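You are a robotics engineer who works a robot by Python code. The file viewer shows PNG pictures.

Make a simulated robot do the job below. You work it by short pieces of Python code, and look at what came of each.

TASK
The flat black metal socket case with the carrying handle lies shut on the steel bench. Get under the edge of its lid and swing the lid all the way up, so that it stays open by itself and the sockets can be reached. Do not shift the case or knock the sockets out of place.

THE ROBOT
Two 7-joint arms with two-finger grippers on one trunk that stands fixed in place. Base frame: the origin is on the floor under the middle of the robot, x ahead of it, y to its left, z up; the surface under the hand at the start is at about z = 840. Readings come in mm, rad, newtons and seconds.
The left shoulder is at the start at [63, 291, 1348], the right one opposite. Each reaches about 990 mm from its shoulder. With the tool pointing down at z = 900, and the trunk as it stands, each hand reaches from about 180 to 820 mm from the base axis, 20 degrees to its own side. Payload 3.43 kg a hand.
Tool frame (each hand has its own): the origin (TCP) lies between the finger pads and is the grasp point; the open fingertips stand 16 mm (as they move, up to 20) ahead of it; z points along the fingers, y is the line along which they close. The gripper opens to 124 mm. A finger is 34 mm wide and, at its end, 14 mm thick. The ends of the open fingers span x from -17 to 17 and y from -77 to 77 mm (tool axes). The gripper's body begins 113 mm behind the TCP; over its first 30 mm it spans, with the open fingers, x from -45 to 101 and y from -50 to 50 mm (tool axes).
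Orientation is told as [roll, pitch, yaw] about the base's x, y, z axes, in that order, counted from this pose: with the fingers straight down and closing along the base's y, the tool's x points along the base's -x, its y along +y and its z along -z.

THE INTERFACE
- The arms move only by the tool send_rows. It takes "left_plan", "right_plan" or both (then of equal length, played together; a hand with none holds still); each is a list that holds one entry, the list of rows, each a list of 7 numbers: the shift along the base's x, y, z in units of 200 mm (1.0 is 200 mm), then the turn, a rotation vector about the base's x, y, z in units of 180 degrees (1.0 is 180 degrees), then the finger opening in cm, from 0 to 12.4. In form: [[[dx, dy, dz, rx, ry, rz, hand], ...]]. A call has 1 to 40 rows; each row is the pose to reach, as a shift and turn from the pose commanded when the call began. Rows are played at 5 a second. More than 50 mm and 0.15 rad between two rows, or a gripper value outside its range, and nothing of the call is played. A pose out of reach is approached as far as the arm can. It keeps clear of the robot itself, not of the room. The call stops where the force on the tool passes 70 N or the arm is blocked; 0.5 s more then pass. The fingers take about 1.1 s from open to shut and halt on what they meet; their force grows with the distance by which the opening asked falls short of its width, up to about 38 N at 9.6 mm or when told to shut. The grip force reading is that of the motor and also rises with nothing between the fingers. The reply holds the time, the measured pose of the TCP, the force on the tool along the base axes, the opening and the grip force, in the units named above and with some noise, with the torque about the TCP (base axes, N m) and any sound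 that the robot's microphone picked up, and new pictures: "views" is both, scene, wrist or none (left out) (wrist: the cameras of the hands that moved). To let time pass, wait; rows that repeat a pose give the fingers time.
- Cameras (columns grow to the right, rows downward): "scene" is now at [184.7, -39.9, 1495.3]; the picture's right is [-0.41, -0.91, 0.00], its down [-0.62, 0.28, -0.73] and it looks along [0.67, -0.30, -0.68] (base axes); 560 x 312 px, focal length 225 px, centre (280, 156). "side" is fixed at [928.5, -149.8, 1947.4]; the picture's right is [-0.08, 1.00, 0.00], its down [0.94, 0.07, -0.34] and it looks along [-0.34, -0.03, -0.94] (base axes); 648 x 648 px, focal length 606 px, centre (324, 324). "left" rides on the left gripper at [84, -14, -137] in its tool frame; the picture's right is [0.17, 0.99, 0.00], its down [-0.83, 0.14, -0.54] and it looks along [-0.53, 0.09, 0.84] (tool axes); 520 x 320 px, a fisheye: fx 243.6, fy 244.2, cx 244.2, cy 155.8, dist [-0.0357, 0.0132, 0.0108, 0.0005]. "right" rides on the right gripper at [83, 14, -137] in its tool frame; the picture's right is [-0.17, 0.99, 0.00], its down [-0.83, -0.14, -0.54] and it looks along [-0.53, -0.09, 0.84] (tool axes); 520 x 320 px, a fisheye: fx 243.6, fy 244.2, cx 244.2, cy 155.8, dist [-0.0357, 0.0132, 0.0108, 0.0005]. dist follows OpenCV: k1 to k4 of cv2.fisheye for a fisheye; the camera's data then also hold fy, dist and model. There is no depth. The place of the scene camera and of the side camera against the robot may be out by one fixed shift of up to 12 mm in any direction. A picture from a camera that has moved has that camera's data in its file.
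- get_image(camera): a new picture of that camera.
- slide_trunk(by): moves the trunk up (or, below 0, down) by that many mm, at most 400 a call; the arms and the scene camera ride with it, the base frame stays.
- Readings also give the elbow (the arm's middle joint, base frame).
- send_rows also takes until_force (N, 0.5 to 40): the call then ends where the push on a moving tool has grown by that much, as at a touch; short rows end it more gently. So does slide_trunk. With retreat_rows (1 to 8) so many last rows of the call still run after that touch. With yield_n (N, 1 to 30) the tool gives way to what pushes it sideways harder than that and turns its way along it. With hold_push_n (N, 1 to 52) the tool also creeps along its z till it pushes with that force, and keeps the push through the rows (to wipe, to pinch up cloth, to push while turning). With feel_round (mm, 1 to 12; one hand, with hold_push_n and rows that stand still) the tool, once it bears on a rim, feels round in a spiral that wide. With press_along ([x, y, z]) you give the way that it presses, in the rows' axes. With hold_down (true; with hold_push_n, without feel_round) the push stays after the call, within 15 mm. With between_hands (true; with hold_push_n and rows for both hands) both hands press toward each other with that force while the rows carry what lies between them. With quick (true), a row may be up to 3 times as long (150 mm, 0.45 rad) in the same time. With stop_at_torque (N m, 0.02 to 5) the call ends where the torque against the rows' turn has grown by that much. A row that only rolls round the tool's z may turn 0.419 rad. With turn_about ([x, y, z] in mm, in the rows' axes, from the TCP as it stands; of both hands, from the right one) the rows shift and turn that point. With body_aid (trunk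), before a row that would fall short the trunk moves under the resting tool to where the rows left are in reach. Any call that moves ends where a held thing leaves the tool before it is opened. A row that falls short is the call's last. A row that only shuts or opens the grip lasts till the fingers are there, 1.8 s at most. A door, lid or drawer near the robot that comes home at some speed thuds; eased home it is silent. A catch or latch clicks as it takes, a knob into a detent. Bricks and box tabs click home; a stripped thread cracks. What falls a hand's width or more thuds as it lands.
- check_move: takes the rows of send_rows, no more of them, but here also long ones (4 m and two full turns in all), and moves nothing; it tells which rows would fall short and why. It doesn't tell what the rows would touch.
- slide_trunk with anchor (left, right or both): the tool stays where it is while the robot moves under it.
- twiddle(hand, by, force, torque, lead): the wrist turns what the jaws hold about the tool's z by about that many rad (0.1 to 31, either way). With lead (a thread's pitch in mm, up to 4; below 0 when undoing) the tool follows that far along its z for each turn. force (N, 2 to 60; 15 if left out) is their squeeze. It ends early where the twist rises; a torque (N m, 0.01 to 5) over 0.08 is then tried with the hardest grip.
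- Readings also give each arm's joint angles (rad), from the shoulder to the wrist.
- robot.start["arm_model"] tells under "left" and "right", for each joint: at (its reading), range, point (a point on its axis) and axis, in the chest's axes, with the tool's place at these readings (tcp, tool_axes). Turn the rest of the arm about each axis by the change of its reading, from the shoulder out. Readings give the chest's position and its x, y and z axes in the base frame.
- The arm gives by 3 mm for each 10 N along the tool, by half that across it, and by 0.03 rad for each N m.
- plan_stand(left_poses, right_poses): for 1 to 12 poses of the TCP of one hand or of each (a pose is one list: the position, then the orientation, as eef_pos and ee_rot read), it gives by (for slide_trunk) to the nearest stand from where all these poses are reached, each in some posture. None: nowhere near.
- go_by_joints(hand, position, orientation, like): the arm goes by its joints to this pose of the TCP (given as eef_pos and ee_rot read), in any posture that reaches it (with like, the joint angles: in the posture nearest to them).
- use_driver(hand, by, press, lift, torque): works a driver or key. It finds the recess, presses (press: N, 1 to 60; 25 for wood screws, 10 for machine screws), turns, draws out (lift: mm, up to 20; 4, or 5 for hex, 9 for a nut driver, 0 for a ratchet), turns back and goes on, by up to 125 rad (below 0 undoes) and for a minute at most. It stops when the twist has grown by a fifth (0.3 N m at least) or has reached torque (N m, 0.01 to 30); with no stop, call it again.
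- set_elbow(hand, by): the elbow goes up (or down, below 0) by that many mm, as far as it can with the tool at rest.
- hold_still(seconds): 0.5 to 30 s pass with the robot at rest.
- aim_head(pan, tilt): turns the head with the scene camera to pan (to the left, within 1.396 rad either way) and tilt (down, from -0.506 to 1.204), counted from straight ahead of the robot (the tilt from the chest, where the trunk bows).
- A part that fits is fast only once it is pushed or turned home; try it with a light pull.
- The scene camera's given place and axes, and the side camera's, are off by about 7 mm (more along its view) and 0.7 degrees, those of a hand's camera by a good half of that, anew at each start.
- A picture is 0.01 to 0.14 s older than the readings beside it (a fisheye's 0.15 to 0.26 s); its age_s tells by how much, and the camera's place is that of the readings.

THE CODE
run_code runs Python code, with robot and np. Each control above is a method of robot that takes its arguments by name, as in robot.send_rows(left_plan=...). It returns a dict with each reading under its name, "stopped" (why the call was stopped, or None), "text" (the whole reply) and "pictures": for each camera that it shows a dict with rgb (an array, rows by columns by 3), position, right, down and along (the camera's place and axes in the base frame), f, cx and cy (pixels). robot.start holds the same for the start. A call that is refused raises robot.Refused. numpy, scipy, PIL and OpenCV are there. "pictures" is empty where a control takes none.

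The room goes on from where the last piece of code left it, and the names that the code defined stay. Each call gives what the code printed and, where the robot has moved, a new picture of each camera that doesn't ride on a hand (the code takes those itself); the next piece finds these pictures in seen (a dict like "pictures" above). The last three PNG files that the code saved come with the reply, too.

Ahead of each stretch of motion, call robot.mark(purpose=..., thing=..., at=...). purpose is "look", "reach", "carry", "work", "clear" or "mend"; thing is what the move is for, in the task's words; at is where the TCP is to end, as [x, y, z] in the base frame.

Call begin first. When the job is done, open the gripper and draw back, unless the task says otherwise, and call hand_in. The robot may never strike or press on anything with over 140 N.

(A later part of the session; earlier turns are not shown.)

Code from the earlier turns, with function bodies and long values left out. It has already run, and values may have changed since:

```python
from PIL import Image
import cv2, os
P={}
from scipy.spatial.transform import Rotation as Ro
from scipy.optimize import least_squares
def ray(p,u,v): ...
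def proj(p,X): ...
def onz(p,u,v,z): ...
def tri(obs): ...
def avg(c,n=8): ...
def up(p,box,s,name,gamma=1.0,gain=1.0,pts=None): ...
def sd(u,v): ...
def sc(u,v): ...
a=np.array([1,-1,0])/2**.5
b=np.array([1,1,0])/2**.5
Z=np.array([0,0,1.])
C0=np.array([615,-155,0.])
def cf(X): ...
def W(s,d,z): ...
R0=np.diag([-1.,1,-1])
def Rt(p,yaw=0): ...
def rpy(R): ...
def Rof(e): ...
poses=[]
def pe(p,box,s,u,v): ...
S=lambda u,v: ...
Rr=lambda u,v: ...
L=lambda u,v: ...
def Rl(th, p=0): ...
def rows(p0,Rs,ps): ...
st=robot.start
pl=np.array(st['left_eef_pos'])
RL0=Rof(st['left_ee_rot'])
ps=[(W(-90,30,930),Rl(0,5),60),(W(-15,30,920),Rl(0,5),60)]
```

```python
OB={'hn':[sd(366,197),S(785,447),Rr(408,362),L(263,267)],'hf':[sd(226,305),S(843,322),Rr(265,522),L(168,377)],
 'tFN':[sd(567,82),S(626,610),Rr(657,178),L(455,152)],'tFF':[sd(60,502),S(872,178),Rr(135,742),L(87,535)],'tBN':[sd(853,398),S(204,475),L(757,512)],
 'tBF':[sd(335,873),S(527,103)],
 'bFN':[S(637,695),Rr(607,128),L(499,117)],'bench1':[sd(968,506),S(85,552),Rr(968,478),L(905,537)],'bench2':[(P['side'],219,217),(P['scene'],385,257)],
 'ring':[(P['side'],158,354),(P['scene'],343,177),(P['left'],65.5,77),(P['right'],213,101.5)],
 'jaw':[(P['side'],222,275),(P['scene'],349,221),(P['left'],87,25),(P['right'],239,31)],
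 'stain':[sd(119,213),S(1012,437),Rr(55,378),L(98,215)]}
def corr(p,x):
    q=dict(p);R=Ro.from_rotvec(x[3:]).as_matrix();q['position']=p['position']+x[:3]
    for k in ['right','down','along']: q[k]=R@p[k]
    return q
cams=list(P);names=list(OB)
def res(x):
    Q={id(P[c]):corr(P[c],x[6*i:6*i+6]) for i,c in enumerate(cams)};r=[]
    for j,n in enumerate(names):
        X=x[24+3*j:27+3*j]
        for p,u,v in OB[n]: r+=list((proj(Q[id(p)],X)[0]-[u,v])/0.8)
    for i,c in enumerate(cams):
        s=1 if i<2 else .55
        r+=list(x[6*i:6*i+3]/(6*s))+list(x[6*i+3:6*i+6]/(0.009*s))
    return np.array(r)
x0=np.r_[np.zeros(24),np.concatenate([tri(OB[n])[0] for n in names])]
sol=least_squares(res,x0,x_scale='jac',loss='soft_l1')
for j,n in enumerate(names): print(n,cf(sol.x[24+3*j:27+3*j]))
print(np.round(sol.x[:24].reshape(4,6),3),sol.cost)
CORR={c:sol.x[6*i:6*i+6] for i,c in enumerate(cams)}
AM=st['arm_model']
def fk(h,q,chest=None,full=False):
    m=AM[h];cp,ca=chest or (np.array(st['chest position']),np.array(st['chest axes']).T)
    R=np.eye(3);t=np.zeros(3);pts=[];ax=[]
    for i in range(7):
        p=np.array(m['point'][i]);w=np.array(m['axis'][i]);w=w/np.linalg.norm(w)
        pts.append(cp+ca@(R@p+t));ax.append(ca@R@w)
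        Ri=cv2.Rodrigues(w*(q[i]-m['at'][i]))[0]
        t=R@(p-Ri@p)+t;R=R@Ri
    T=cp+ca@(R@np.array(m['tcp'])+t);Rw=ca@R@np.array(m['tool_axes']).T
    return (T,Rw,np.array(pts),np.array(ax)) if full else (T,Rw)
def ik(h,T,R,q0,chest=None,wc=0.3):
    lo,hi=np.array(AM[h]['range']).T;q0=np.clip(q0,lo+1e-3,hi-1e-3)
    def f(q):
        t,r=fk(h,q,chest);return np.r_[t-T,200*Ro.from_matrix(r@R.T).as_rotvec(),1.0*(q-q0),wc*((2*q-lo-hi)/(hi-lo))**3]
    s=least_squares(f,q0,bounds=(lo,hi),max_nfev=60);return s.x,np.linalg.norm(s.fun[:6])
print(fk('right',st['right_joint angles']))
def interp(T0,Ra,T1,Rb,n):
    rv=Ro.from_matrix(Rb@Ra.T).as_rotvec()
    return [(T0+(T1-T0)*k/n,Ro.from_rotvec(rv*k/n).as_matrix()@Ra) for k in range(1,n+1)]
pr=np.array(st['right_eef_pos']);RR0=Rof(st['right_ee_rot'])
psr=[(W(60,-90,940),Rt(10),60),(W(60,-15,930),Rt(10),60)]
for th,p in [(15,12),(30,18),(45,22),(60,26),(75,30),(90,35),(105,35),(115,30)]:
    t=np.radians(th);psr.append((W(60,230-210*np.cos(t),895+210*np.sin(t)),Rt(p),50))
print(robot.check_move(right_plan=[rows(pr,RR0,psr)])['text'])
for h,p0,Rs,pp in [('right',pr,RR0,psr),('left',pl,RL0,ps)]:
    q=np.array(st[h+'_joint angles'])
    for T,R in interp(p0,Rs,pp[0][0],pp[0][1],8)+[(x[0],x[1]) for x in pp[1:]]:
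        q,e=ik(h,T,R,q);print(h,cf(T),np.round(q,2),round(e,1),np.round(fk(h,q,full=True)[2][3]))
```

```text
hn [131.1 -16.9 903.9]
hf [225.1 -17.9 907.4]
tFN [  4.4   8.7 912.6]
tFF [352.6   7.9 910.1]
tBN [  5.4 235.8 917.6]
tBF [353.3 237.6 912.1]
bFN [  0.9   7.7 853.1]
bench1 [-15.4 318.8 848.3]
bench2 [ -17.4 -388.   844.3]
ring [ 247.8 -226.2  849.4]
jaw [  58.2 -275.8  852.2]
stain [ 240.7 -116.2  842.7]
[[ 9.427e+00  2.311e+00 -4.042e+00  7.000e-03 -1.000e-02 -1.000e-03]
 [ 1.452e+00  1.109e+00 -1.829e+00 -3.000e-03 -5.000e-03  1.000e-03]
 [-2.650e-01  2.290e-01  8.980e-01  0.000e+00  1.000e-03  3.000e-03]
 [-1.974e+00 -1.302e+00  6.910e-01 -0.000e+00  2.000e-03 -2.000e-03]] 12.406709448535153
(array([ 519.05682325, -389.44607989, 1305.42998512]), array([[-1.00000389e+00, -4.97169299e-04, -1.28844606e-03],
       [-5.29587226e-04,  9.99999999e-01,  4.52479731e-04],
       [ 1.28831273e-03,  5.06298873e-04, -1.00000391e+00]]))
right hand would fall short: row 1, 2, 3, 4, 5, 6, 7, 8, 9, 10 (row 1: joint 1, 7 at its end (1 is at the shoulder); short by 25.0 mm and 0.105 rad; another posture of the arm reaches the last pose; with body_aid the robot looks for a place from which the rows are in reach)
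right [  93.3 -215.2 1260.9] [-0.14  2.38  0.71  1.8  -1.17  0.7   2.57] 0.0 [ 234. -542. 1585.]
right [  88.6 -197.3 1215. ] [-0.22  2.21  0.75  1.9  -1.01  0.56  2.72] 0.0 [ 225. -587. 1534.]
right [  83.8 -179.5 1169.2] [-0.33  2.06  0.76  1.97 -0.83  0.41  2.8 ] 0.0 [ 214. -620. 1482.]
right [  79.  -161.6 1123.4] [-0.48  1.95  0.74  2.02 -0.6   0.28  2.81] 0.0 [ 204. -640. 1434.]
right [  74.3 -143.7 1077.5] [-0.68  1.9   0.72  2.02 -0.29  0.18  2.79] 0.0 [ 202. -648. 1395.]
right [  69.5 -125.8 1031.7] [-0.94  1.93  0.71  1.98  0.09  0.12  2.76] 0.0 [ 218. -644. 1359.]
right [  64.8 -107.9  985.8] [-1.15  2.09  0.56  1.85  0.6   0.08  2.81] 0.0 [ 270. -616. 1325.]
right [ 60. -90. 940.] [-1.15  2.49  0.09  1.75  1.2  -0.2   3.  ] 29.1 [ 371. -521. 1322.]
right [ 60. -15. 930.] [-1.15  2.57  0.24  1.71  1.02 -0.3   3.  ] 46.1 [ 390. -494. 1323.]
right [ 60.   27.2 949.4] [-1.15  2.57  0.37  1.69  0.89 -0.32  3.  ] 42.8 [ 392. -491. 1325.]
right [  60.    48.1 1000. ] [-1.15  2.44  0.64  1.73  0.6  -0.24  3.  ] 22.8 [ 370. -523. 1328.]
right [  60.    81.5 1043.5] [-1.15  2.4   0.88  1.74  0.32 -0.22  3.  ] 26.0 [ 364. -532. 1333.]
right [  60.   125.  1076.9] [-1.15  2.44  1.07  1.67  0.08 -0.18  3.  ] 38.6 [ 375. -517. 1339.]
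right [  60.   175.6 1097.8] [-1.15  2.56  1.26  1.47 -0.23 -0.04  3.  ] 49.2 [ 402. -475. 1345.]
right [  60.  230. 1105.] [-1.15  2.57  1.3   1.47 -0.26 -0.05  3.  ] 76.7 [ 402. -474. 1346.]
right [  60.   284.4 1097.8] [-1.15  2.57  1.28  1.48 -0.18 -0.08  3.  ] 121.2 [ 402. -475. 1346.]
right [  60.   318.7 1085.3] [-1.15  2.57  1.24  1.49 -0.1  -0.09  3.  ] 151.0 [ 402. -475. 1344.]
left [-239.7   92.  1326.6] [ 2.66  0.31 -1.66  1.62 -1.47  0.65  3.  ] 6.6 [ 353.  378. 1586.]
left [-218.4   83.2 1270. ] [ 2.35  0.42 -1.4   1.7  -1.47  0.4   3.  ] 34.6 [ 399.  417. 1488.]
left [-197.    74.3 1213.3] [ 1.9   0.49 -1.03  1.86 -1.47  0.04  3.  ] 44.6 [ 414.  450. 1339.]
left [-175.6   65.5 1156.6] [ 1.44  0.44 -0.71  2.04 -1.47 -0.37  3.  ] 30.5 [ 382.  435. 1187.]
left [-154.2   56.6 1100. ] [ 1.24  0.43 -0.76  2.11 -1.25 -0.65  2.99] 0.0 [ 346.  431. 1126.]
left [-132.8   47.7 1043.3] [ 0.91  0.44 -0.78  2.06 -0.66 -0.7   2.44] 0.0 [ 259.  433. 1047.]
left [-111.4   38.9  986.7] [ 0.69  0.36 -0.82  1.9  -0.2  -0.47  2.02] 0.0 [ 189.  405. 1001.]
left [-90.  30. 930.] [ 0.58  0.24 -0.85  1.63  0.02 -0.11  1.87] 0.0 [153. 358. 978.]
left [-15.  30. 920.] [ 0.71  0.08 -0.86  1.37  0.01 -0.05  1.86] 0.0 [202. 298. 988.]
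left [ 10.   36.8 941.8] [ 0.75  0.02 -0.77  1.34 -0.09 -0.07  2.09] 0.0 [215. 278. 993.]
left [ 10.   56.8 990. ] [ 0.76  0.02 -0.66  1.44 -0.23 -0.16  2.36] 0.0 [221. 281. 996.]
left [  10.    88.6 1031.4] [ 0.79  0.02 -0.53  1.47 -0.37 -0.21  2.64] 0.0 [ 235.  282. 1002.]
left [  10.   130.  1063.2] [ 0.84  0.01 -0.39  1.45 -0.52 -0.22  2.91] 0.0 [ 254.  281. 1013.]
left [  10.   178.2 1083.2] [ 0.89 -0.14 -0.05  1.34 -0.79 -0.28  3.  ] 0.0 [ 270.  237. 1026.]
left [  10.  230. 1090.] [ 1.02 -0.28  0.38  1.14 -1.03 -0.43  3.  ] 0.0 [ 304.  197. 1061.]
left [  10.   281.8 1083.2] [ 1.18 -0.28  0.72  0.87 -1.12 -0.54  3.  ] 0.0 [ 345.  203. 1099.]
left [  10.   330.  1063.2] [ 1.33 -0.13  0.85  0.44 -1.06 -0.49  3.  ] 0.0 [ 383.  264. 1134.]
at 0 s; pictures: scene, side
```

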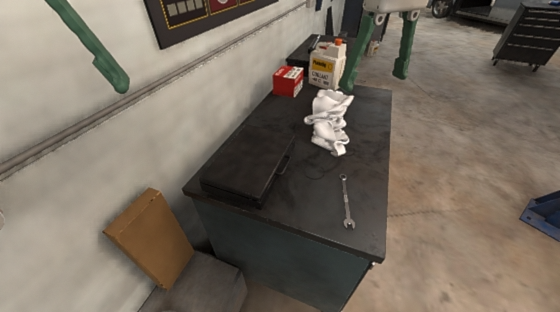

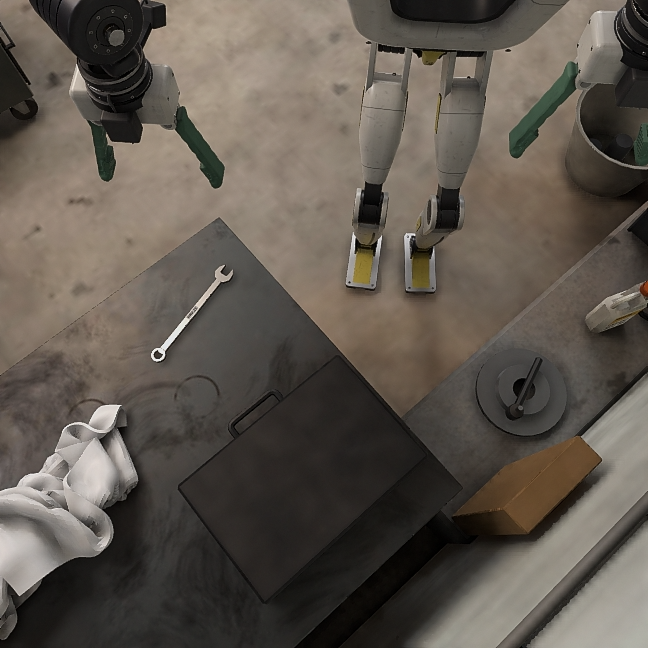

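```python
import time
def ik(h,T,R,q0,chest=None,it=60,cen=0.02):
    lo,hi=np.array(AM[h]['range']).T;q=np.clip(np.array(q0,float),lo,hi)
    for k in range(it):
        t,r,pts,ax=fk(h,q,chest,True)
        e=np.r_[(T-t)/300,cv2.Rodrigues(R@r.T)[0].ravel()]
        J=np.vstack([np.cross(ax,t-pts).T/300,ax.T])
        u=(2*q-lo-hi)/(hi-lo);g=-cen*u**5*(k<it-8)
        free=np.ones(7)
        for _ in range(3):
            Jf=J*free;Ji=Jf.T@np.linalg.inv(Jf@Jf.T+1e-3*np.eye(6))
            dq=Ji@e+free*(g-Ji@(Jf@g))
            bad=((q+dq>hi)&(q>hi-1e-3))|((q+dq<lo)&(q<lo+1e-3))
            if not (bad&(free>0)).any():break
            free[bad]=0
        dq*=min(1,.4/max(1e-9,abs(dq).max()));q=np.clip(q+dq,lo,hi)
    return q,np.linalg.norm(e)*300
def marg(h,q):
    lo,hi=np.array(AM[h]['range']).T;return np.minimum(q-lo,hi-q).min()
FL=np.diag([-1.,-1,1])
rng=np.random.default_rng(0)
def enum(h,pp,N=25):
    lo,hi=np.array(AM[h]['range']).T;sols=[]
    for i in range(N):
        q,e=ik(h,pp[0][0],pp[0][1],rng.uniform(lo,hi),it=60,cen=.3)
        if e<1 and all(abs(q-s).max()>.7 for s in sols): sols.append(q)
    for q0 in sols:
        q=q0;ms=[];es=[]
        for T,R,g in pp[1:]:
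            q,e=ik(h,T,R,q,it=20,cen=.2);ms.append(marg(h,q));es.append(e)
        print(h,np.round(q0,2),'elb',np.round(fk(h,q0,full=True)[2][3]),'dist',round(abs(q0-st[h+'_joint angles']).max(),1),'\n    m',np.round(ms,2),'e',np.round(es),np.round(q,2))
t0=time.time()
print('R cam near');enum('right',psr)
print('R cam far');enum('right',[(T,R@FL,g) for T,R,g in psr])
print('L cam front');enum('left',ps)
print('L cam back');enum('left',[(T,R@FL,g) for T,R,g in ps])
print(time.time()-t0)
```

```text
R cam near
right [ 0.38  0.52 -0.01  1.68 -0.75  0.13  2.01] elb [  89. -483. 1014.] dist 2.0 
    m [0.73 0.71 0.6  0.5  0.42 0.39 0.42 0.35 0.31] e [0. 0. 0. 0. 0. 0. 0. 0. 0.] [ 1.48 -0.09 -0.28  0.65 -0.71 -0.53  1.87]
right [ 0.59  0.94 -0.73  1.72 -0.05  0.25  2.36] elb [ 131. -590. 1113.] dist 1.6 
    m [0.75 0.8  0.72 0.62 0.47 0.41 0.43 0.36 0.31] e [0. 0. 0. 0. 0. 0. 0. 0. 0.] [ 1.49 -0.09 -0.29  0.65 -0.71 -0.52  1.88]
R cam far
right [ 0.51  0.89 -0.58  1.72 -0.17  0.24 -0.84] elb [ 119. -578. 1095.] dist 3.2 
    m [0.93 0.94 0.84 0.83 0.75 0.67 0.61 0.56 0.47] e [0. 0. 0. 0. 0. 0. 0. 0. 0.] [ 1.65  0.07 -1.03  0.69 -0.63 -0.12 -0.62]
right [ 0.98  1.06 -1.37  1.71  0.34  0.23 -0.58] elb [ 186. -612. 1172.] dist 2.9 
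    m [0.93 0.94 0.82 0.82 0.9  0.83 0.72 0.59 0.5 ] e [0. 0. 0. 0. 0. 0. 0. 0. 0.] [ 1.7   0.1  -1.22  0.71 -0.57 -0.04 -0.46]
L cam front
left [ 0.54  0.2  -0.76  1.63 -0.05 -0.11  1.81] elb [139. 345. 973.] dist 2.4 
    m [0.45 0.39 0.35 0.28 0.2  0.12 0.06 0.04 0.12] e [0. 0. 0. 0. 0. 0. 0. 0. 0.] [ 1.39 -0.28  1.38  0.55 -0.96 -0.92  2.65]
L cam back
left [ 0.85  0.38 -1.31  1.62  0.38 -0.15 -1.  ] elb [ 232.  405. 1020.] dist 3.7 
    m [0.6  0.56 0.6  0.63 0.65 0.67 0.67 0.65 0.61] e [0. 0. 0. 0. 0. 0. 0. 0. 0.] [ 1.26  0.21 -0.59  0.79 -0.5   0.4   0.98]
1.864041805267334
at 0 s; pictures: none, as the robot has not moved
```

```python
qL0=np.array(st['left_joint angles'])
def jpath(h,q0,q1,pr_=True):
    A=fk(h,q0)[0];B=fk(h,q1)[0];u=(B-A)/np.linalg.norm(B-A);mx=0
    for k in np.linspace(0,1,9):
        T,R,pts,ax=fk(h,q0+(q1-q0)*k,full=True);dv=(T-A)-u*((T-A)@u);mx=max(mx,np.linalg.norm(dv))
        if pr_:print('  ',cf(T),'dev',round(np.linalg.norm(dv)),'elbow',cf(pts[3]),'wrist',cf(pts[5]),'z',np.round(R[:,2],2))
    return mx
for nm,F,seeds in [('front',np.eye(3),[[0.54,0.2,-0.76,1.63,-0.05,-0.11,1.81],[0.85,0.38,-1.31,1.62,0.38,-0.15,2.14],[1.3,0.45,-1.9,1.62,0.8,-0.15,2.4]]),('back',FL,[[0.54,0.2,-0.76,1.63,-0.05,-0.11,-1.3],[0.85,0.38,-1.31,1.62,0.38,-0.15,-1.]])]:
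    for s_ in seeds:
        q,e=ik('left',W(-90,40,950),Rl(0,5)@F,s_,cen=0);print(nm,np.round(q,2),round(e,1));jpath('left',qL0,q)
# finger geometry from the hand camera
Rw=RL0
for nm,uv,xx in [('pivot-',(122,278),17),('pivot+',(351,298),17),('tip-',(145,109),15),('tip+',(339,140),15)]:
    o,d=ray(P['left'],*uv);o=Rw.T@(o-pl);d=Rw.T@d;print(nm,np.round(o+d*(xx-o[0])/d[0],1))
```

```text
front [ 0.56  0.21 -0.75  1.68 -0.07 -0.15  1.84] 0.0
   [-261.3  101.5 1382.7] dev 0 elbow [-555.8   93.4 1660.3] wrist [-261.2  102.  1627.7] z [-0. -0. -1.]
   [-202.5   52.5 1276.4] dev 36 elbow [-502.1  151.7 1583.5] wrist [-204.8  100.9 1516.5] z [-0.13 -0.15 -0.98]
   [-159.1  -25.3 1196.5] dev 102 elbow [-466.7  192.7 1487.6] wrist [-174.3   84.1 1415.2] z [-0.27 -0.36 -0.89]
   [-125. -107. 1156.] dev 178 elbow [-452.7  213.5 1380.6] wrist [-163.8   62.1 1329. ] z [-0.38 -0.6  -0.71]
   [ -91.9 -163.  1149.4] dev 237 elbow [-461.3  212.8 1271.1] wrist [-167.8   44.2 1255.9] z [-0.38 -0.82 -0.43]
   [ -57.4 -170.9 1152.4] dev 255 elbow [-492.3  190.9 1167.9] wrist [-184.    35.6 1189. ] z [-0.23 -0.96 -0.15]
   [ -30.9 -126.6 1132.6] dev 221 elbow [-543.5  149.8 1079.6] wrist [-214.    35.8 1120.9] z [ 0.06 -1.    0.05]
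   [ -33.6  -46.3 1065.9] dev 136 elbow [-611.2   93.2 1013.5] wrist [-262.2   39.8 1047.6] z [ 0.41 -0.91  0.07]
   [-90.  40. 950.] dev 0 elbow [-690.2   26.2  975.4] wrist [-334.    40.   971.4] z [ 0.7  -0.7  -0.09]
front [ 0.88  0.41 -1.29  1.67  0.35 -0.19  2.16] 0.0
   [-261.3  101.5 1382.7] dev 0 elbow [-555.8   93.4 1660.3] wrist [-261.2  102.  1627.7] z [-0. -0. -1.]
   [-200.    81.1 1283.1] dev 21 elbow [-515.4  152.5 1593.6] wrist [-212.2  121.5 1524.4] z [-0.08 -0.15 -0.99]
   [-149.2   31.6 1198.1] dev 55 elbow [-488.8  197.9 1511.5] wrist [-183.5  123.7 1422.5] z [-0.17 -0.37 -0.92]
   [-108.4  -29.  1140.2] dev 107 elbow [-478.4  227.6 1419.6] wrist [-173.1  114.5 1327.9] z [-0.23 -0.6  -0.77]
   [ -74.7  -77.8 1109.6] dev 154 elbow [-485.4  240.1 1324.1] wrist [-178.3   99.7 1242.9] z [-0.21 -0.81 -0.54]
   [ -47.9  -96.  1093.4] dev 176 elbow [-509.6  235.6 1231.3] wrist [-197.1   84.  1166.6] z [-0.09 -0.95 -0.3 ]
   [ -33.3  -76.1 1071.4] dev 160 elbow [-549.9  215.2 1147.4] wrist [-228.8   69.3 1096.7] z [ 0.14 -0.98 -0.1 ]
   [ -42.7  -24.7 1025.7] dev 101 elbow [-604.   181.3 1078. ] wrist [-274.1   55.4 1031.6] z [ 0.44 -0.9  -0.02]
   [-90.  40. 950.] dev 0 elbow [-668.6  136.9 1027.3] wrist [-334.    40.   971.4] z [ 0.7  -0.7  -0.09]
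front [ 1.26  0.41 -1.88  1.64  0.74 -0.32  2.45] 0.0
   [-261.3  101.5 1382.7] dev 0 elbow [-555.8   93.4 1660.3] wrist [-261.2  102.  1627.7] z [-0. -0. -1.]
   [-196.   107.8 1290.2] dev 34 elbow [-523.5  145.6 1605.8] wrist [-216.5  133.  1533. ] z [-0.01 -0.13 -0.99]
   [-138.    84.  1202.9] dev 50 elbow [-500.5  188.4 1539.8] wrist [-188.6  146.9 1434.2] z [-0.04 -0.33 -0.94]
   [ -91.1   42.  1133.2] dev 69 elbow [-488.4  220.3 1465.7] wrist [-177.5  146.3 1337.3] z [-0.05 -0.55 -0.83]
   [ -56.5   -1.1 1086.2] dev 98 elbow [-488.   240.3 1387. ] wrist [-182.2  135.  1246.5] z [-0.03 -0.76 -0.65]
   [ -35.   -28.1 1057.1] dev 119 elbow [-499.8  248.1 1307.6] wrist [-201.3  116.5 1164. ] z [ 0.06 -0.9  -0.44]
   [ -29.1  -28.7 1033.6] dev 115 elbow [-523.4  243.9 1231.2] wrist [-233.6   93.6 1090.7] z [ 0.24 -0.94 -0.23]
   [ -44.7   -2.6 1001.3] dev 77 elbow [-558.   228.5 1161.5] wrist [-278.    67.9 1026.4] z [ 0.47 -0.88 -0.1 ]
   [-90.  40. 950.] dev 0 elbow [-602.2  203.3 1101.7] wrist [-334.    40.   971.4] z [ 0.7  -0.7  -0.09]
back [ 0.56  0.22 -0.75  1.68 -0.07 -0.15 -1.29] 0.0
   [-261.3  101.5 1382.7] dev 0 elbow [-555.8   93.4 1660.3] wrist [-261.2  102.  1627.7] z [-0. -0. -1.]
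   [-202.5   52.9 1276.4] dev 36 elbow [-502.3  151.7 1583.6] wrist [-204.9  101.3 1516.6] z [-0.13 -0.15 -0.98]
   [-158.9  -24.5 1196.5] dev 101 elbow [-467.1  192.9 1487.9] wrist [-174.4   84.8 1415.2] z [-0.27 -0.36 -0.89]
   [-124.7 -105.9 1155.7] dev 177 elbow [-453.1  213.9 1381.1] wrist [-163.9   63.  1328.8] z [-0.37 -0.6  -0.71]
   [ -91.6 -161.7 1148.6] dev 235 elbow [-461.8  213.4 1271.7] wrist [-168.    45.1 1255.5] z [-0.38 -0.82 -0.44]
   [ -57.2 -169.8 1151.3] dev 254 elbow [-492.8  191.7 1168.6] wrist [-184.3   36.3 1188.5] z [-0.23 -0.96 -0.15]
   [ -31.  -125.9 1131.5] dev 220 elbow [-543.9  151.  1080.4] wrist [-214.2   36.3 1120.4] z [ 0.06 -1.    0.05]
   [ -33.7  -46.  1065.1] dev 135 elbow [-611.4   94.7 1014.2] wrist [-262.4   40.  1047.2] z [ 0.41 -0.91  0.07]
   [-90.  40. 950.] dev 0 elbow [-690.3   28.1  975.9] wrist [-334.    40.   971.4] z [ 0.7  -0.7  -0.09]
back [ 0.88  0.41 -1.29  1.67  0.35 -0.19 -0.98] 0.0
   [-261.3  101.5 1382.7] dev 0 elbow [-555.8   93.4 1660.3] wrist [-261.2  102.  1627.7] z [-0. -0. -1.]
   [-200.    81.1 1283.1] dev 21 elbow [-515.4  152.4 1593.6] wrist [-212.2  121.5 1524.4] z [-0.08 -0.15 -0.99]
   [-149.2   31.6 1198.1] dev 55 elbow [-488.8  197.9 1511.5] wrist [-183.5  123.7 1422.5] z [-0.17 -0.37 -0.92]
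   [-108.3  -28.9 1140.1] dev 106 elbow [-478.4  227.6 1419.6] wrist [-173.1  114.5 1327.9] z [-0.23 -0.6  -0.77]
   [ -74.7  -77.8 1109.5] dev 154 elbow [-485.4  240.1 1324.1] wrist [-178.3   99.7 1242.9] z [-0.21 -0.81 -0.54]
   [ -47.8  -96.  1093.3] dev 176 elbow [-509.6  235.6 1231.3] wrist [-197.1   84.  1166.6] z [-0.09 -0.95 -0.3 ]
   [ -33.3  -76.  1071.3] dev 160 elbow [-549.9  215.3 1147.5] wrist [-228.8   69.3 1096.7] z [ 0.14 -0.98 -0.1 ]
   [ -42.7  -24.7 1025.7] dev 101 elbow [-604.   181.3 1078. ] wrist [-274.1   55.3 1031.6] z [ 0.44 -0.9  -0.02]
   [-90.  40. 950.] dev 0 elbow [-668.6  136.9 1027.3] wrist [-334.    40.   971.4] z [ 0.7  -0.7  -0.09]
pivot- [  17.   -38.9 -106.7]
pivot+ [  17.    31.2 -107.4]
tip- [ 15.  -72.4  11.8]
tip+ [15.  65.9 10. ]
at 0 s; pictures: none, as the robot has not moved
```

```python
def RL(th,p=0): return Rl(th,p)@FL
T1=W(-110,42,940)
q,e=ik('left',T1,RL(0),[0.95,0.42,-1.42,1.67,0.45,-0.2,-0.92],cen=0);print(q,e,jpath('left',qL0,q))
robot.mark(purpose='reach',thing='edge of the socket case lid',at=[float(x) for x in T1])
r=robot.go_by_joints(hand='left',position=[float(x) for x in T1],orientation=[float(x) for x in rpy(RL(0))],like=[float(x) for x in q])
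print(r['text'])
H1=avg('left')
up(H1,(0,0,520,320),2.5,'a.png',0.7,1.8)
```

```text
[-261.3  101.5 1382.7] dev 0 elbow [-555.8   93.4 1660.3] wrist [-261.2  102.  1627.7] z [-0. -0. -1.]
   [-199.    83.7 1283.4] dev 27 elbow [-516.9  153.3 1594.1] wrist [-211.9  127.5 1524.1] z [-0.09 -0.16 -0.98]
   [-148.1   37.6 1197.4] dev 60 elbow [-491.7  199.6 1512.6] wrist [-182.8  135.  1419.5] z [-0.18 -0.38 -0.91]
   [-108.1  -19.5 1136.8] dev 107 elbow [-482.4  230.1 1421.4] wrist [-172.5  129.7 1320.2] z [-0.24 -0.62 -0.75]
   [ -76.5  -65.8 1102.1] dev 151 elbow [-490.3  243.7 1326.6] wrist [-179.   116.9 1229.1] z [-0.23 -0.82 -0.52]
   [ -53.1  -83.7 1081.4] dev 171 elbow [-515.1  240.3 1234.7] wrist [-200.7  100.7 1146.2] z [-0.11 -0.96 -0.26]
   [ -43.3  -66.  1056.5] dev 155 elbow [-555.8  221.1 1151.7] wrist [-237.1   83.2 1070.6] z [ 0.13 -0.99 -0.06]
   [ -58.   -18.6 1011.2] dev 98 elbow [-609.8  188.5 1082.9] wrist [-288.3   64.2 1001.4] z [ 0.43 -0.9   0.04]
   [-110.   42.  940.] dev 0 elbow [-674.1  145.7 1032.7] wrist [-355.   42.  940.] z [ 0.71 -0.71  0.  ]
[ 0.90299759  0.43598192 -1.43075523  1.62313142  0.5275575  -0.05690338
 -0.94217023] 1.4210854715202006e-13 171.20145830012132
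time: 7.0
left_eef_pos: [567.1, -47.7, 939.5]
left_ee_rot: [1.569, 0.002, -2.355]
left_wrist_force: [-0.4, -1.1, 0.6]
left_ft_torque: [0.01, -0.01, 0.0]
left_finger_gap: 124.1
left_finger_force: 0.1
left_joint angles: [0.88, 0.435, -1.396, 1.627, 0.503, -0.051, -0.962]
left_elbow: [237.5, 423.8, 1030.8]
right_eef_pos: [519.4, -389.3, 1306.7]
right_ee_rot: [0.0, 0.0, 0.0]
right_wrist_force: [0.1, 0.4, -0.3]
right_ft_torque: [0.0, -0.01, -0.01]
right_finger_gap: 124.1
right_finger_force: 0.1
right_joint angles: [-0.086, 2.56, 0.637, 1.689, -1.321, 0.812, 2.356]
right_elbow: [240.4, -486.3, 1627.3]
trunk travel left (down, up): [-499.0, 91.0]
chest position: [43.7, 0.1, 1355.4]
chest axes: [[0.9222, 0.0, -0.3866], [0.0, 1.0, 0.0], [0.3866, 0.0, 0.9222]]
head pan, tilt: [-0.421, 0.747]
at 7 s; pictures: scene, side, a.png
```

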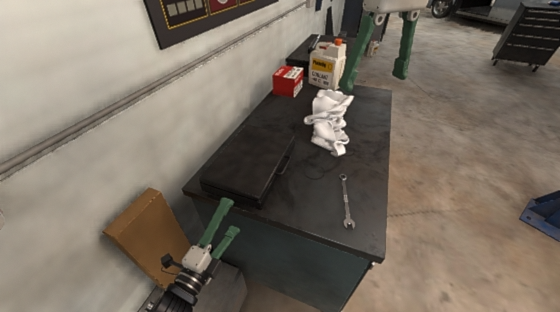

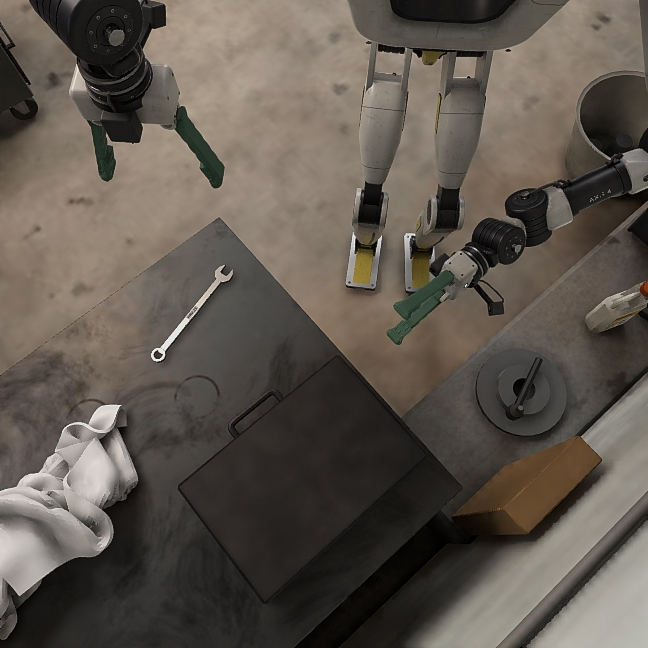

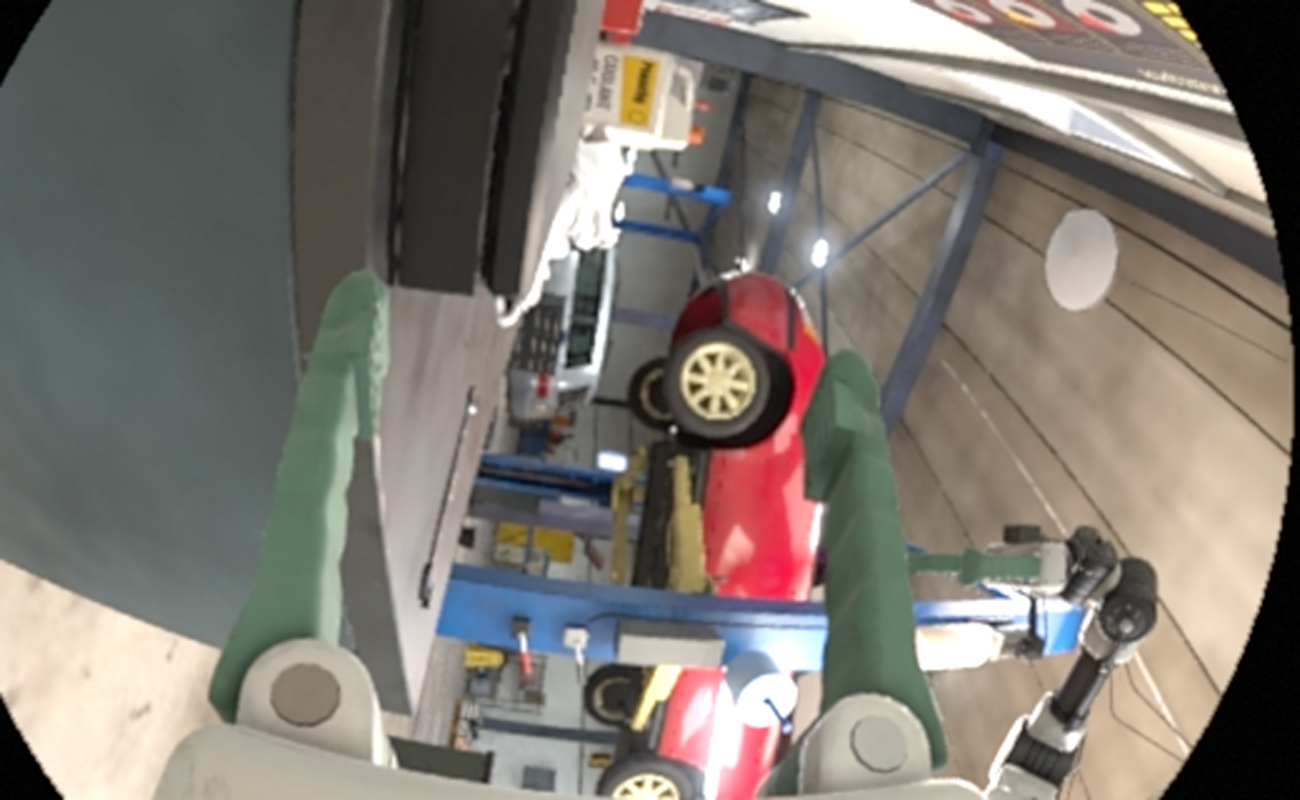

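```python
def rect(p,s0,dr,zr,sc_,name,gain=3.0,gamma=.8,grid=10):
    dd=np.arange(dr[1],dr[0],-1/sc_);zz=np.arange(zr[1],zr[0],-1/sc_)
    D,ZZ=np.meshgrid(dd,zz);X=C0+s0*a+D.reshape(-1,1)*b+ZZ.reshape(-1,1)*Z
    uv=proj(p,X).astype(np.float32).reshape(*D.shape,2)
    im=cv2.remap(p['rgb'].astype(np.float32),uv[...,0],uv[...,1],cv2.INTER_CUBIC)
    im=np.ascontiguousarray((np.clip(im*gain/255,0,1)**gamma*255).astype(np.uint8))
    for z in range(int(np.ceil(zr[0]/grid))*grid,zr[1],grid):
        y=int((zr[1]-z)*sc_);cv2.line(im,(0,y),(12,y),(255,255,0),1);cv2.line(im,(im.shape[1]-12,y),(im.shape[1],y),(255,0,0),1);cv2.putText(im,str(z),(14,y+4),0,.4,(255,255,0),1)
    for d in range(int(np.ceil(dr[0]/grid))*grid,dr[1],grid):
        x=int((dr[1]-d)*sc_);cv2.line(im,(x,im.shape[0]-10),(x,im.shape[0]),(255,255,0),1);cv2.putText(im,str(d),(x-10,im.shape[0]-14),0,.4,(255,255,0),1)
    Image.fromarray(im).save(name)
rect(H1,4,(-30,150),(825,935),7,'a.png')
up(H1,(140,40,250,150),9,'b.png',0.7,3)
```

```text
at 7 s; pictures: a.png, b.png
```

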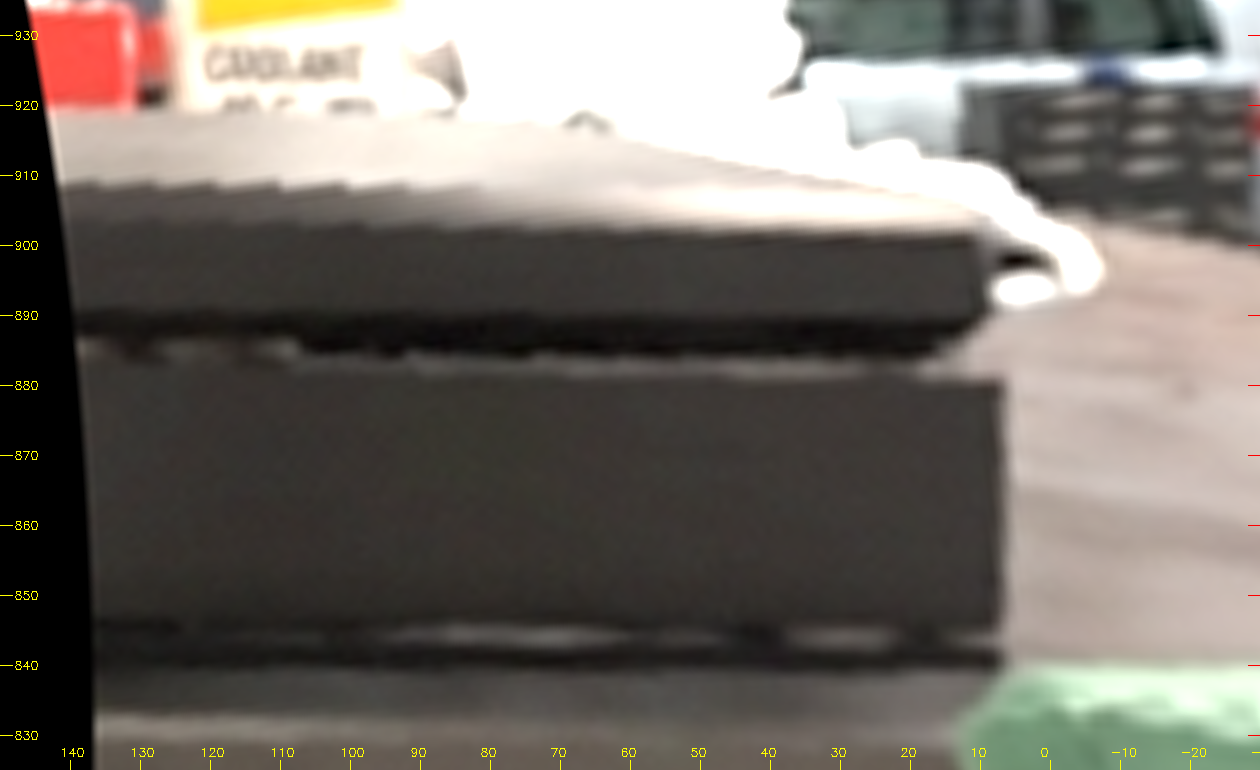

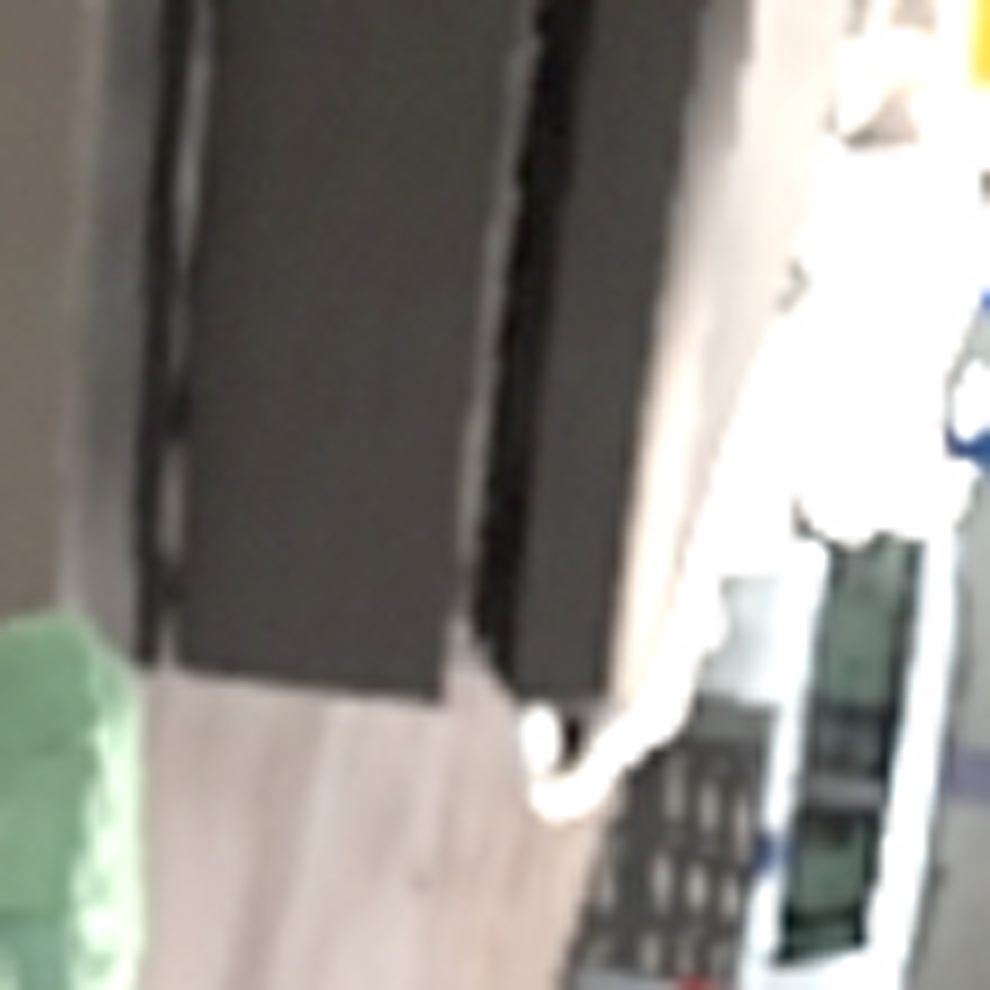

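```python
cur={'T':T1.copy(),'R':RL(0)}
def show(r):
    F=np.array(r['left_wrist_force'])
    print('t',r['time'],'stop',r['stopped'],'tcp',cf(r['left_eef_pos']),'F(a,b,z)',np.round([F@a,F@b,F[2]],1),'M',r['left_ft_torque'],'gap',r['left_finger_gap'],r['left_finger_force'],'q',r['left_joint angles'])
def go(pp,**kw):
    rw=[[float(x) for x in row] for row in rows(cur['T'],cur['R'],pp)]
    r=robot.send_rows(left_plan=[rw],**kw)
    if r['stopped'] is None: cur['T']=np.array(pp[-1][0]);cur['R']=pp[-1][1]
    else: cur['T']=np.array(r['left_eef_pos']);cur['R']=Rof(r['left_ee_rot']);print(r['text'][:400])
    show(r);return r
# whole swing from here: reach check only
chk=[(W(-30,42,914),RL(0),44)]
for th in [0,15,30,45,60,75,90,105,120]:
    Rh=Ro.from_rotvec(-a*np.radians(th)).as_matrix();chk.append((W(10,236,884)+Rh@(-194*b+15*Z),RL(th),44))
print(robot.check_move(left_plan=[rows(cur['T'],cur['R'],chk)])['text'])
T2=W(-30,42,914)
robot.mark(purpose='reach',thing='edge of the socket case lid',at=[float(x) for x in W(-13,42,914)])
n=7
r=go([(T1+(T2-T1)*(0.5-0.5*np.cos(np.pi*k/n)),RL(0),44) for k in range(1,n+1)])
H2=avg('left')
rect(H2,4,(-30,150),(825,935),7,'a.png')
up(H2,(140,40,330,210),6,'b.png',0.7,2.5)
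```

```text
every row is in reach
t 8.6 stop None tcp [-30.3  42.  914.9] F(a,b,z) [-0.5  0.5 -0.7] M [-0.01, -0.04, 0.01] gap 43.7 0.1 q [0.941, 0.225, -1.361, 1.3, 0.445, 0.045, -0.901]
at 9 s; pictures: scene, side, a.png, b.png
```

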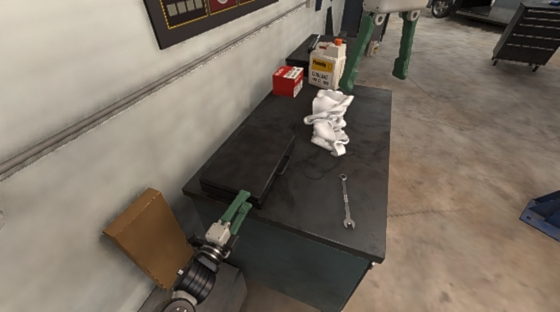

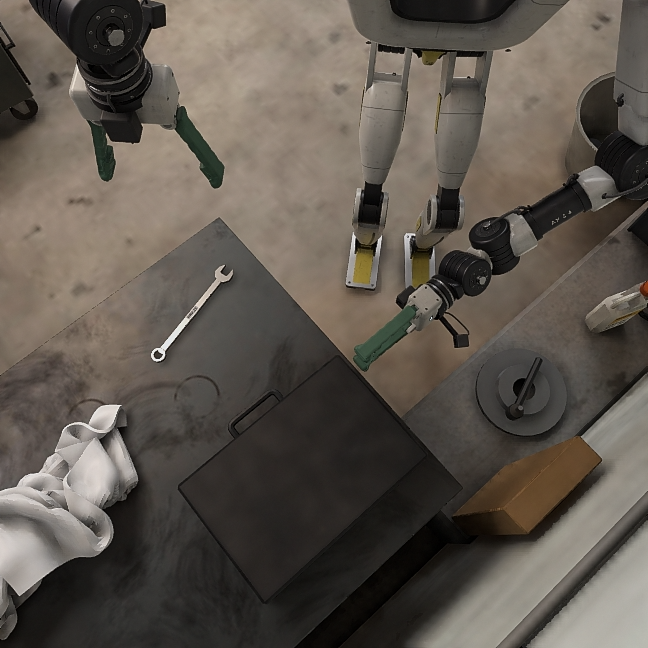

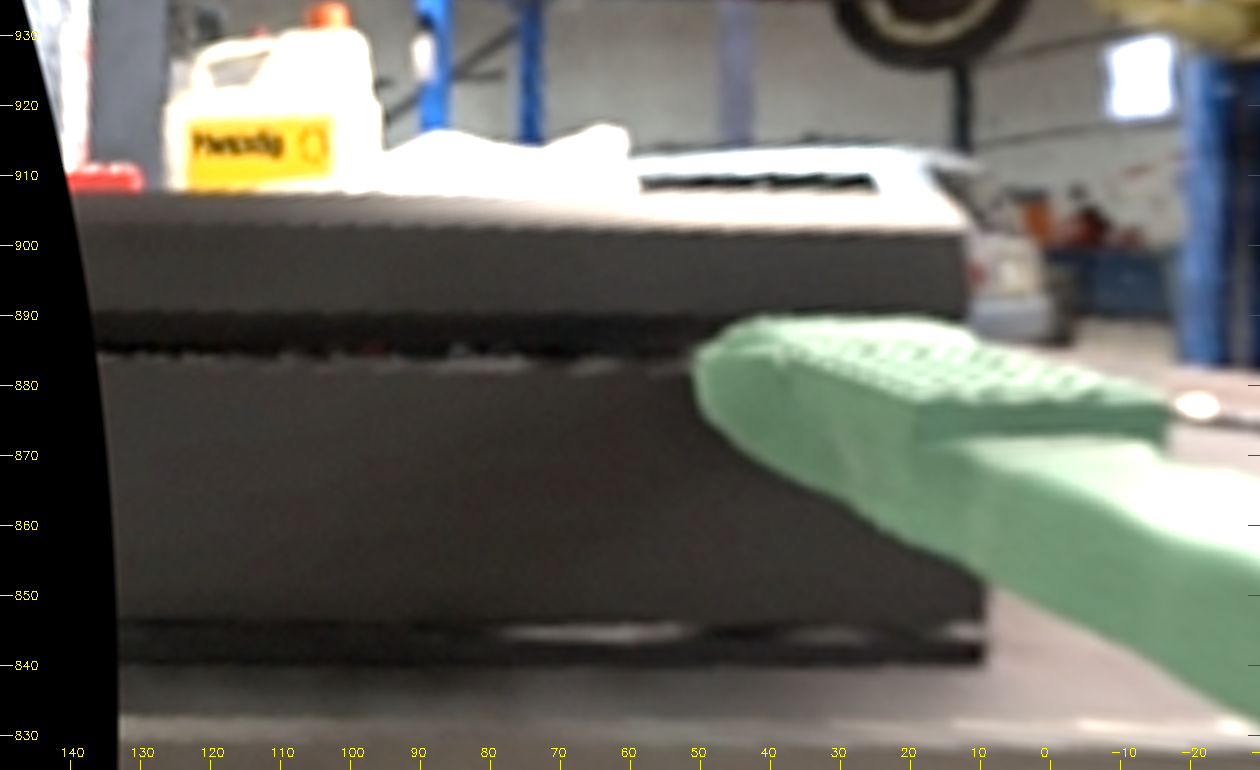

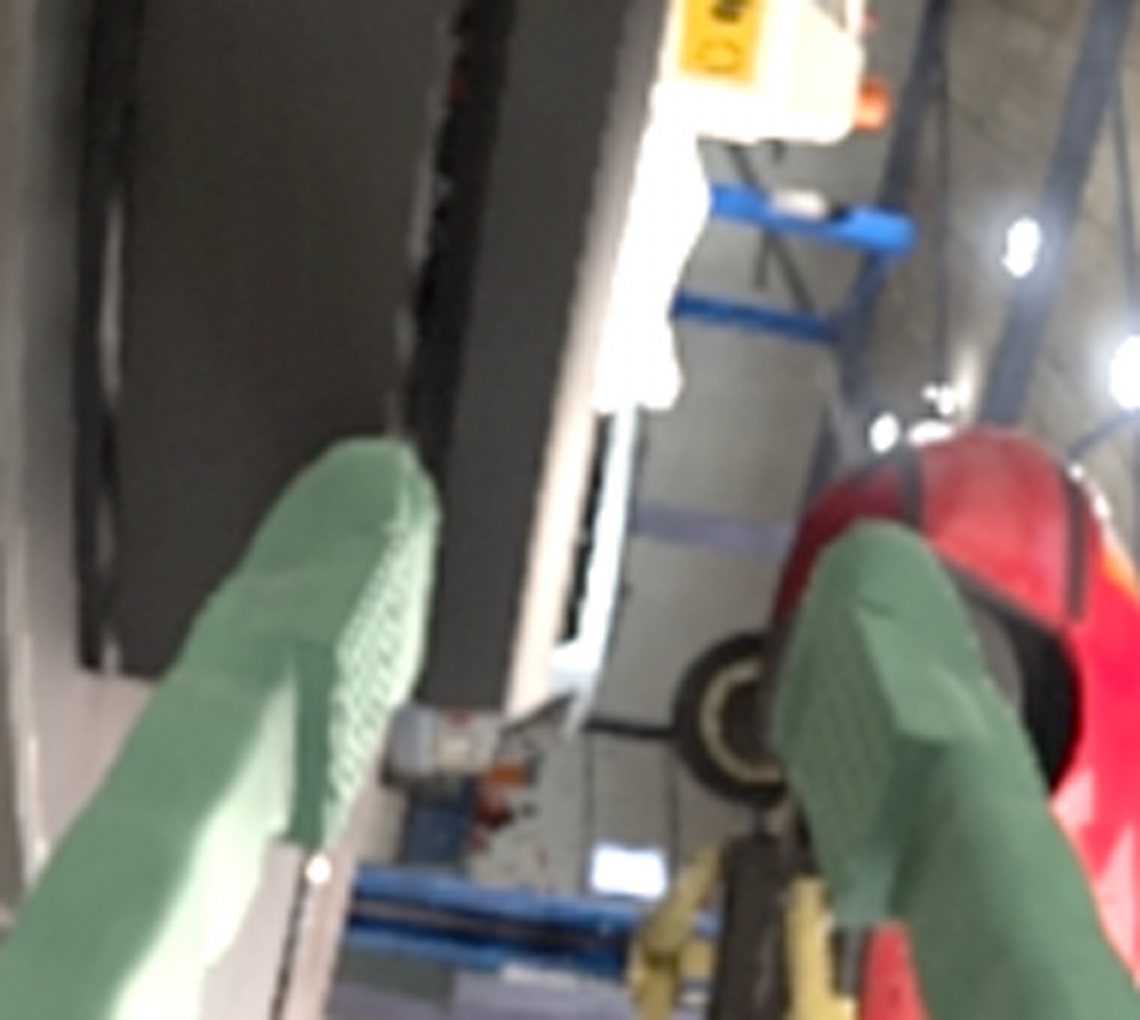

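```python
robot.mark(purpose='reach',thing='edge of the socket case lid',at=[float(x) for x in W(-10,42,915.5)])
ss=[-27,-24,-21.5,-19.5,-18]+list(np.arange(-17.2,-1,0.8))
r=go([(W(s,42,915.5),RL(0),44) for s in ss],until_force=2.5)
H3=avg('left')
rect(H3,6,(-30,150),(825,935),7,'a.png')
```

```text
time: 11.7
left_eef_pos: [634.8, -114.4, 915.0]
left_ee_rot: [1.569, 0.0, -2.357]
left_wrist_force: [0.3, -0.1, -0.6]
left_ft_torque: [0.01, 0.0, -0.03]
left_finger_gap: 43.7
left_finger_force: 0.1
left_joint angles: [0.956, 0.188, -1.353, 1.251, 0.431, 0.051, -0.894]
left_elbow: [270.1, 333.8, 1027.9]
right_eef_pos: [519.3, -389.3, 1306.7]
right_ee_rot: [0.0, 0.0, 0.0]
right_wrist_force: [0.4, -0
t 11.7 stop stopped in row 13 (left hand): the force on the tool changed by as much as was asked; the commanded pose now lies on the row's line, as far along as the tool got tcp [-14.7  42.7 915. ] F(a,b,z) [ 0.3  0.1 -0.6] M [0.01, 0.0, -0.03] gap 43.7 0.1 q [0.956, 0.188, -1.353, 1.251, 0.431, 0.051, -0.894]
at 12 s; pictures: scene, side, a.png
```

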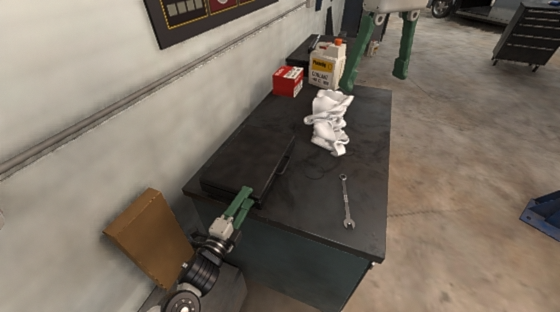

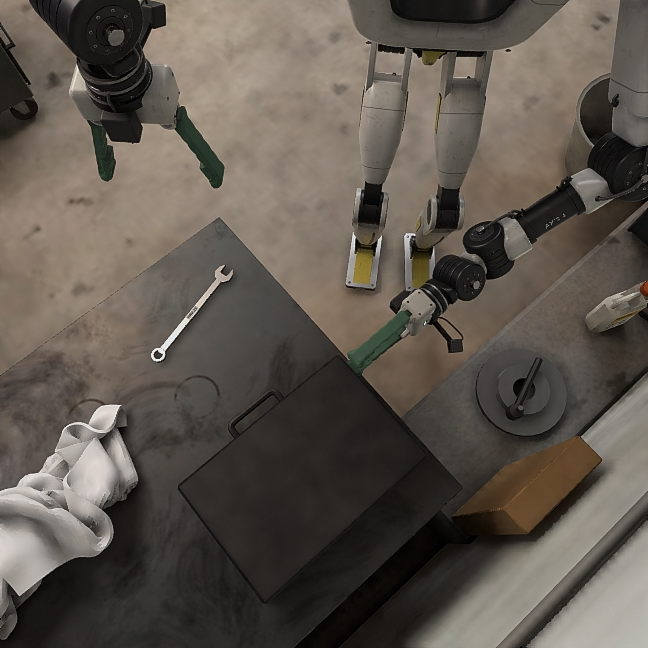

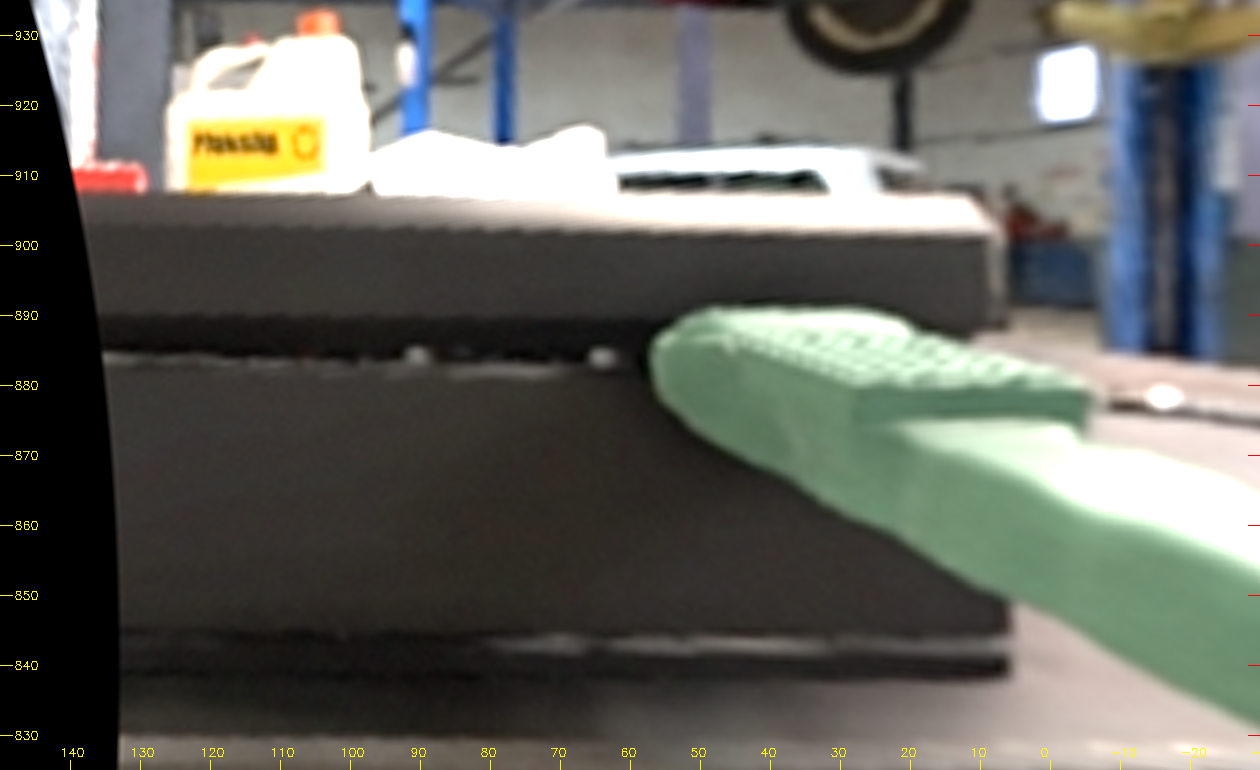

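```python
S3=avg('side')
def edgepos(p,A,B,w=8):
    # mean intensity profile across the 3D segment A-B, in the horizontal plane
    u=(B-A)/np.linalg.norm(B-A);n=np.cross(Z,u);off=np.arange(-w,w,.25)
    g=p['rgb'].astype(np.float32).mean(2);out=[]
    for o in off:
        uv=proj(p,np.array([A+(B-A)*t+n*o for t in np.linspace(0,1,40)])).astype(np.float32)
        out.append(cv2.remap(g,uv[None,:,0],uv[None,:,1],cv2.INTER_CUBIC).mean())
    return off[np.argmin(out)]
def casechk(p):
    E=lambda u,v:onz(P['side'],160+u/3.2-.5,330+v/3.2-.5,905)
    return [edgepos(p,E(*A),E(*B)) for A,B in [((520,121),(420,203)),((200,385),(80,484)),((75,525),(150,627)),((250,760),(320,855))]]
print(casechk(P['side']),casechk(S3))
rect(H2,6,(-30,150),(825,935),7,'a.png')
up(S3,(310,310,410,410),9,'b.png',.7,1.8)
for H in (H1,H2,H3): print(cf(H['position']),np.round([H['along']@a,H['along']@b,H['along'][2]],4))
```

```text
[np.float64(-1.0), np.float64(-1.0), np.float64(-1.25), np.float64(-0.75)] [np.float64(-1.0), np.float64(-1.0), np.float64(-1.25), np.float64(-0.75)]
[-246.   124.4  925.7] [ 0.8427 -0.5313  0.0867]
[-166.   125.5  900.2] [ 0.8412 -0.5331  0.0908]
[-150.6  125.7  901.2] [ 0.8415 -0.5332  0.0874]
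at 12 s; pictures: a.png, b.png
```

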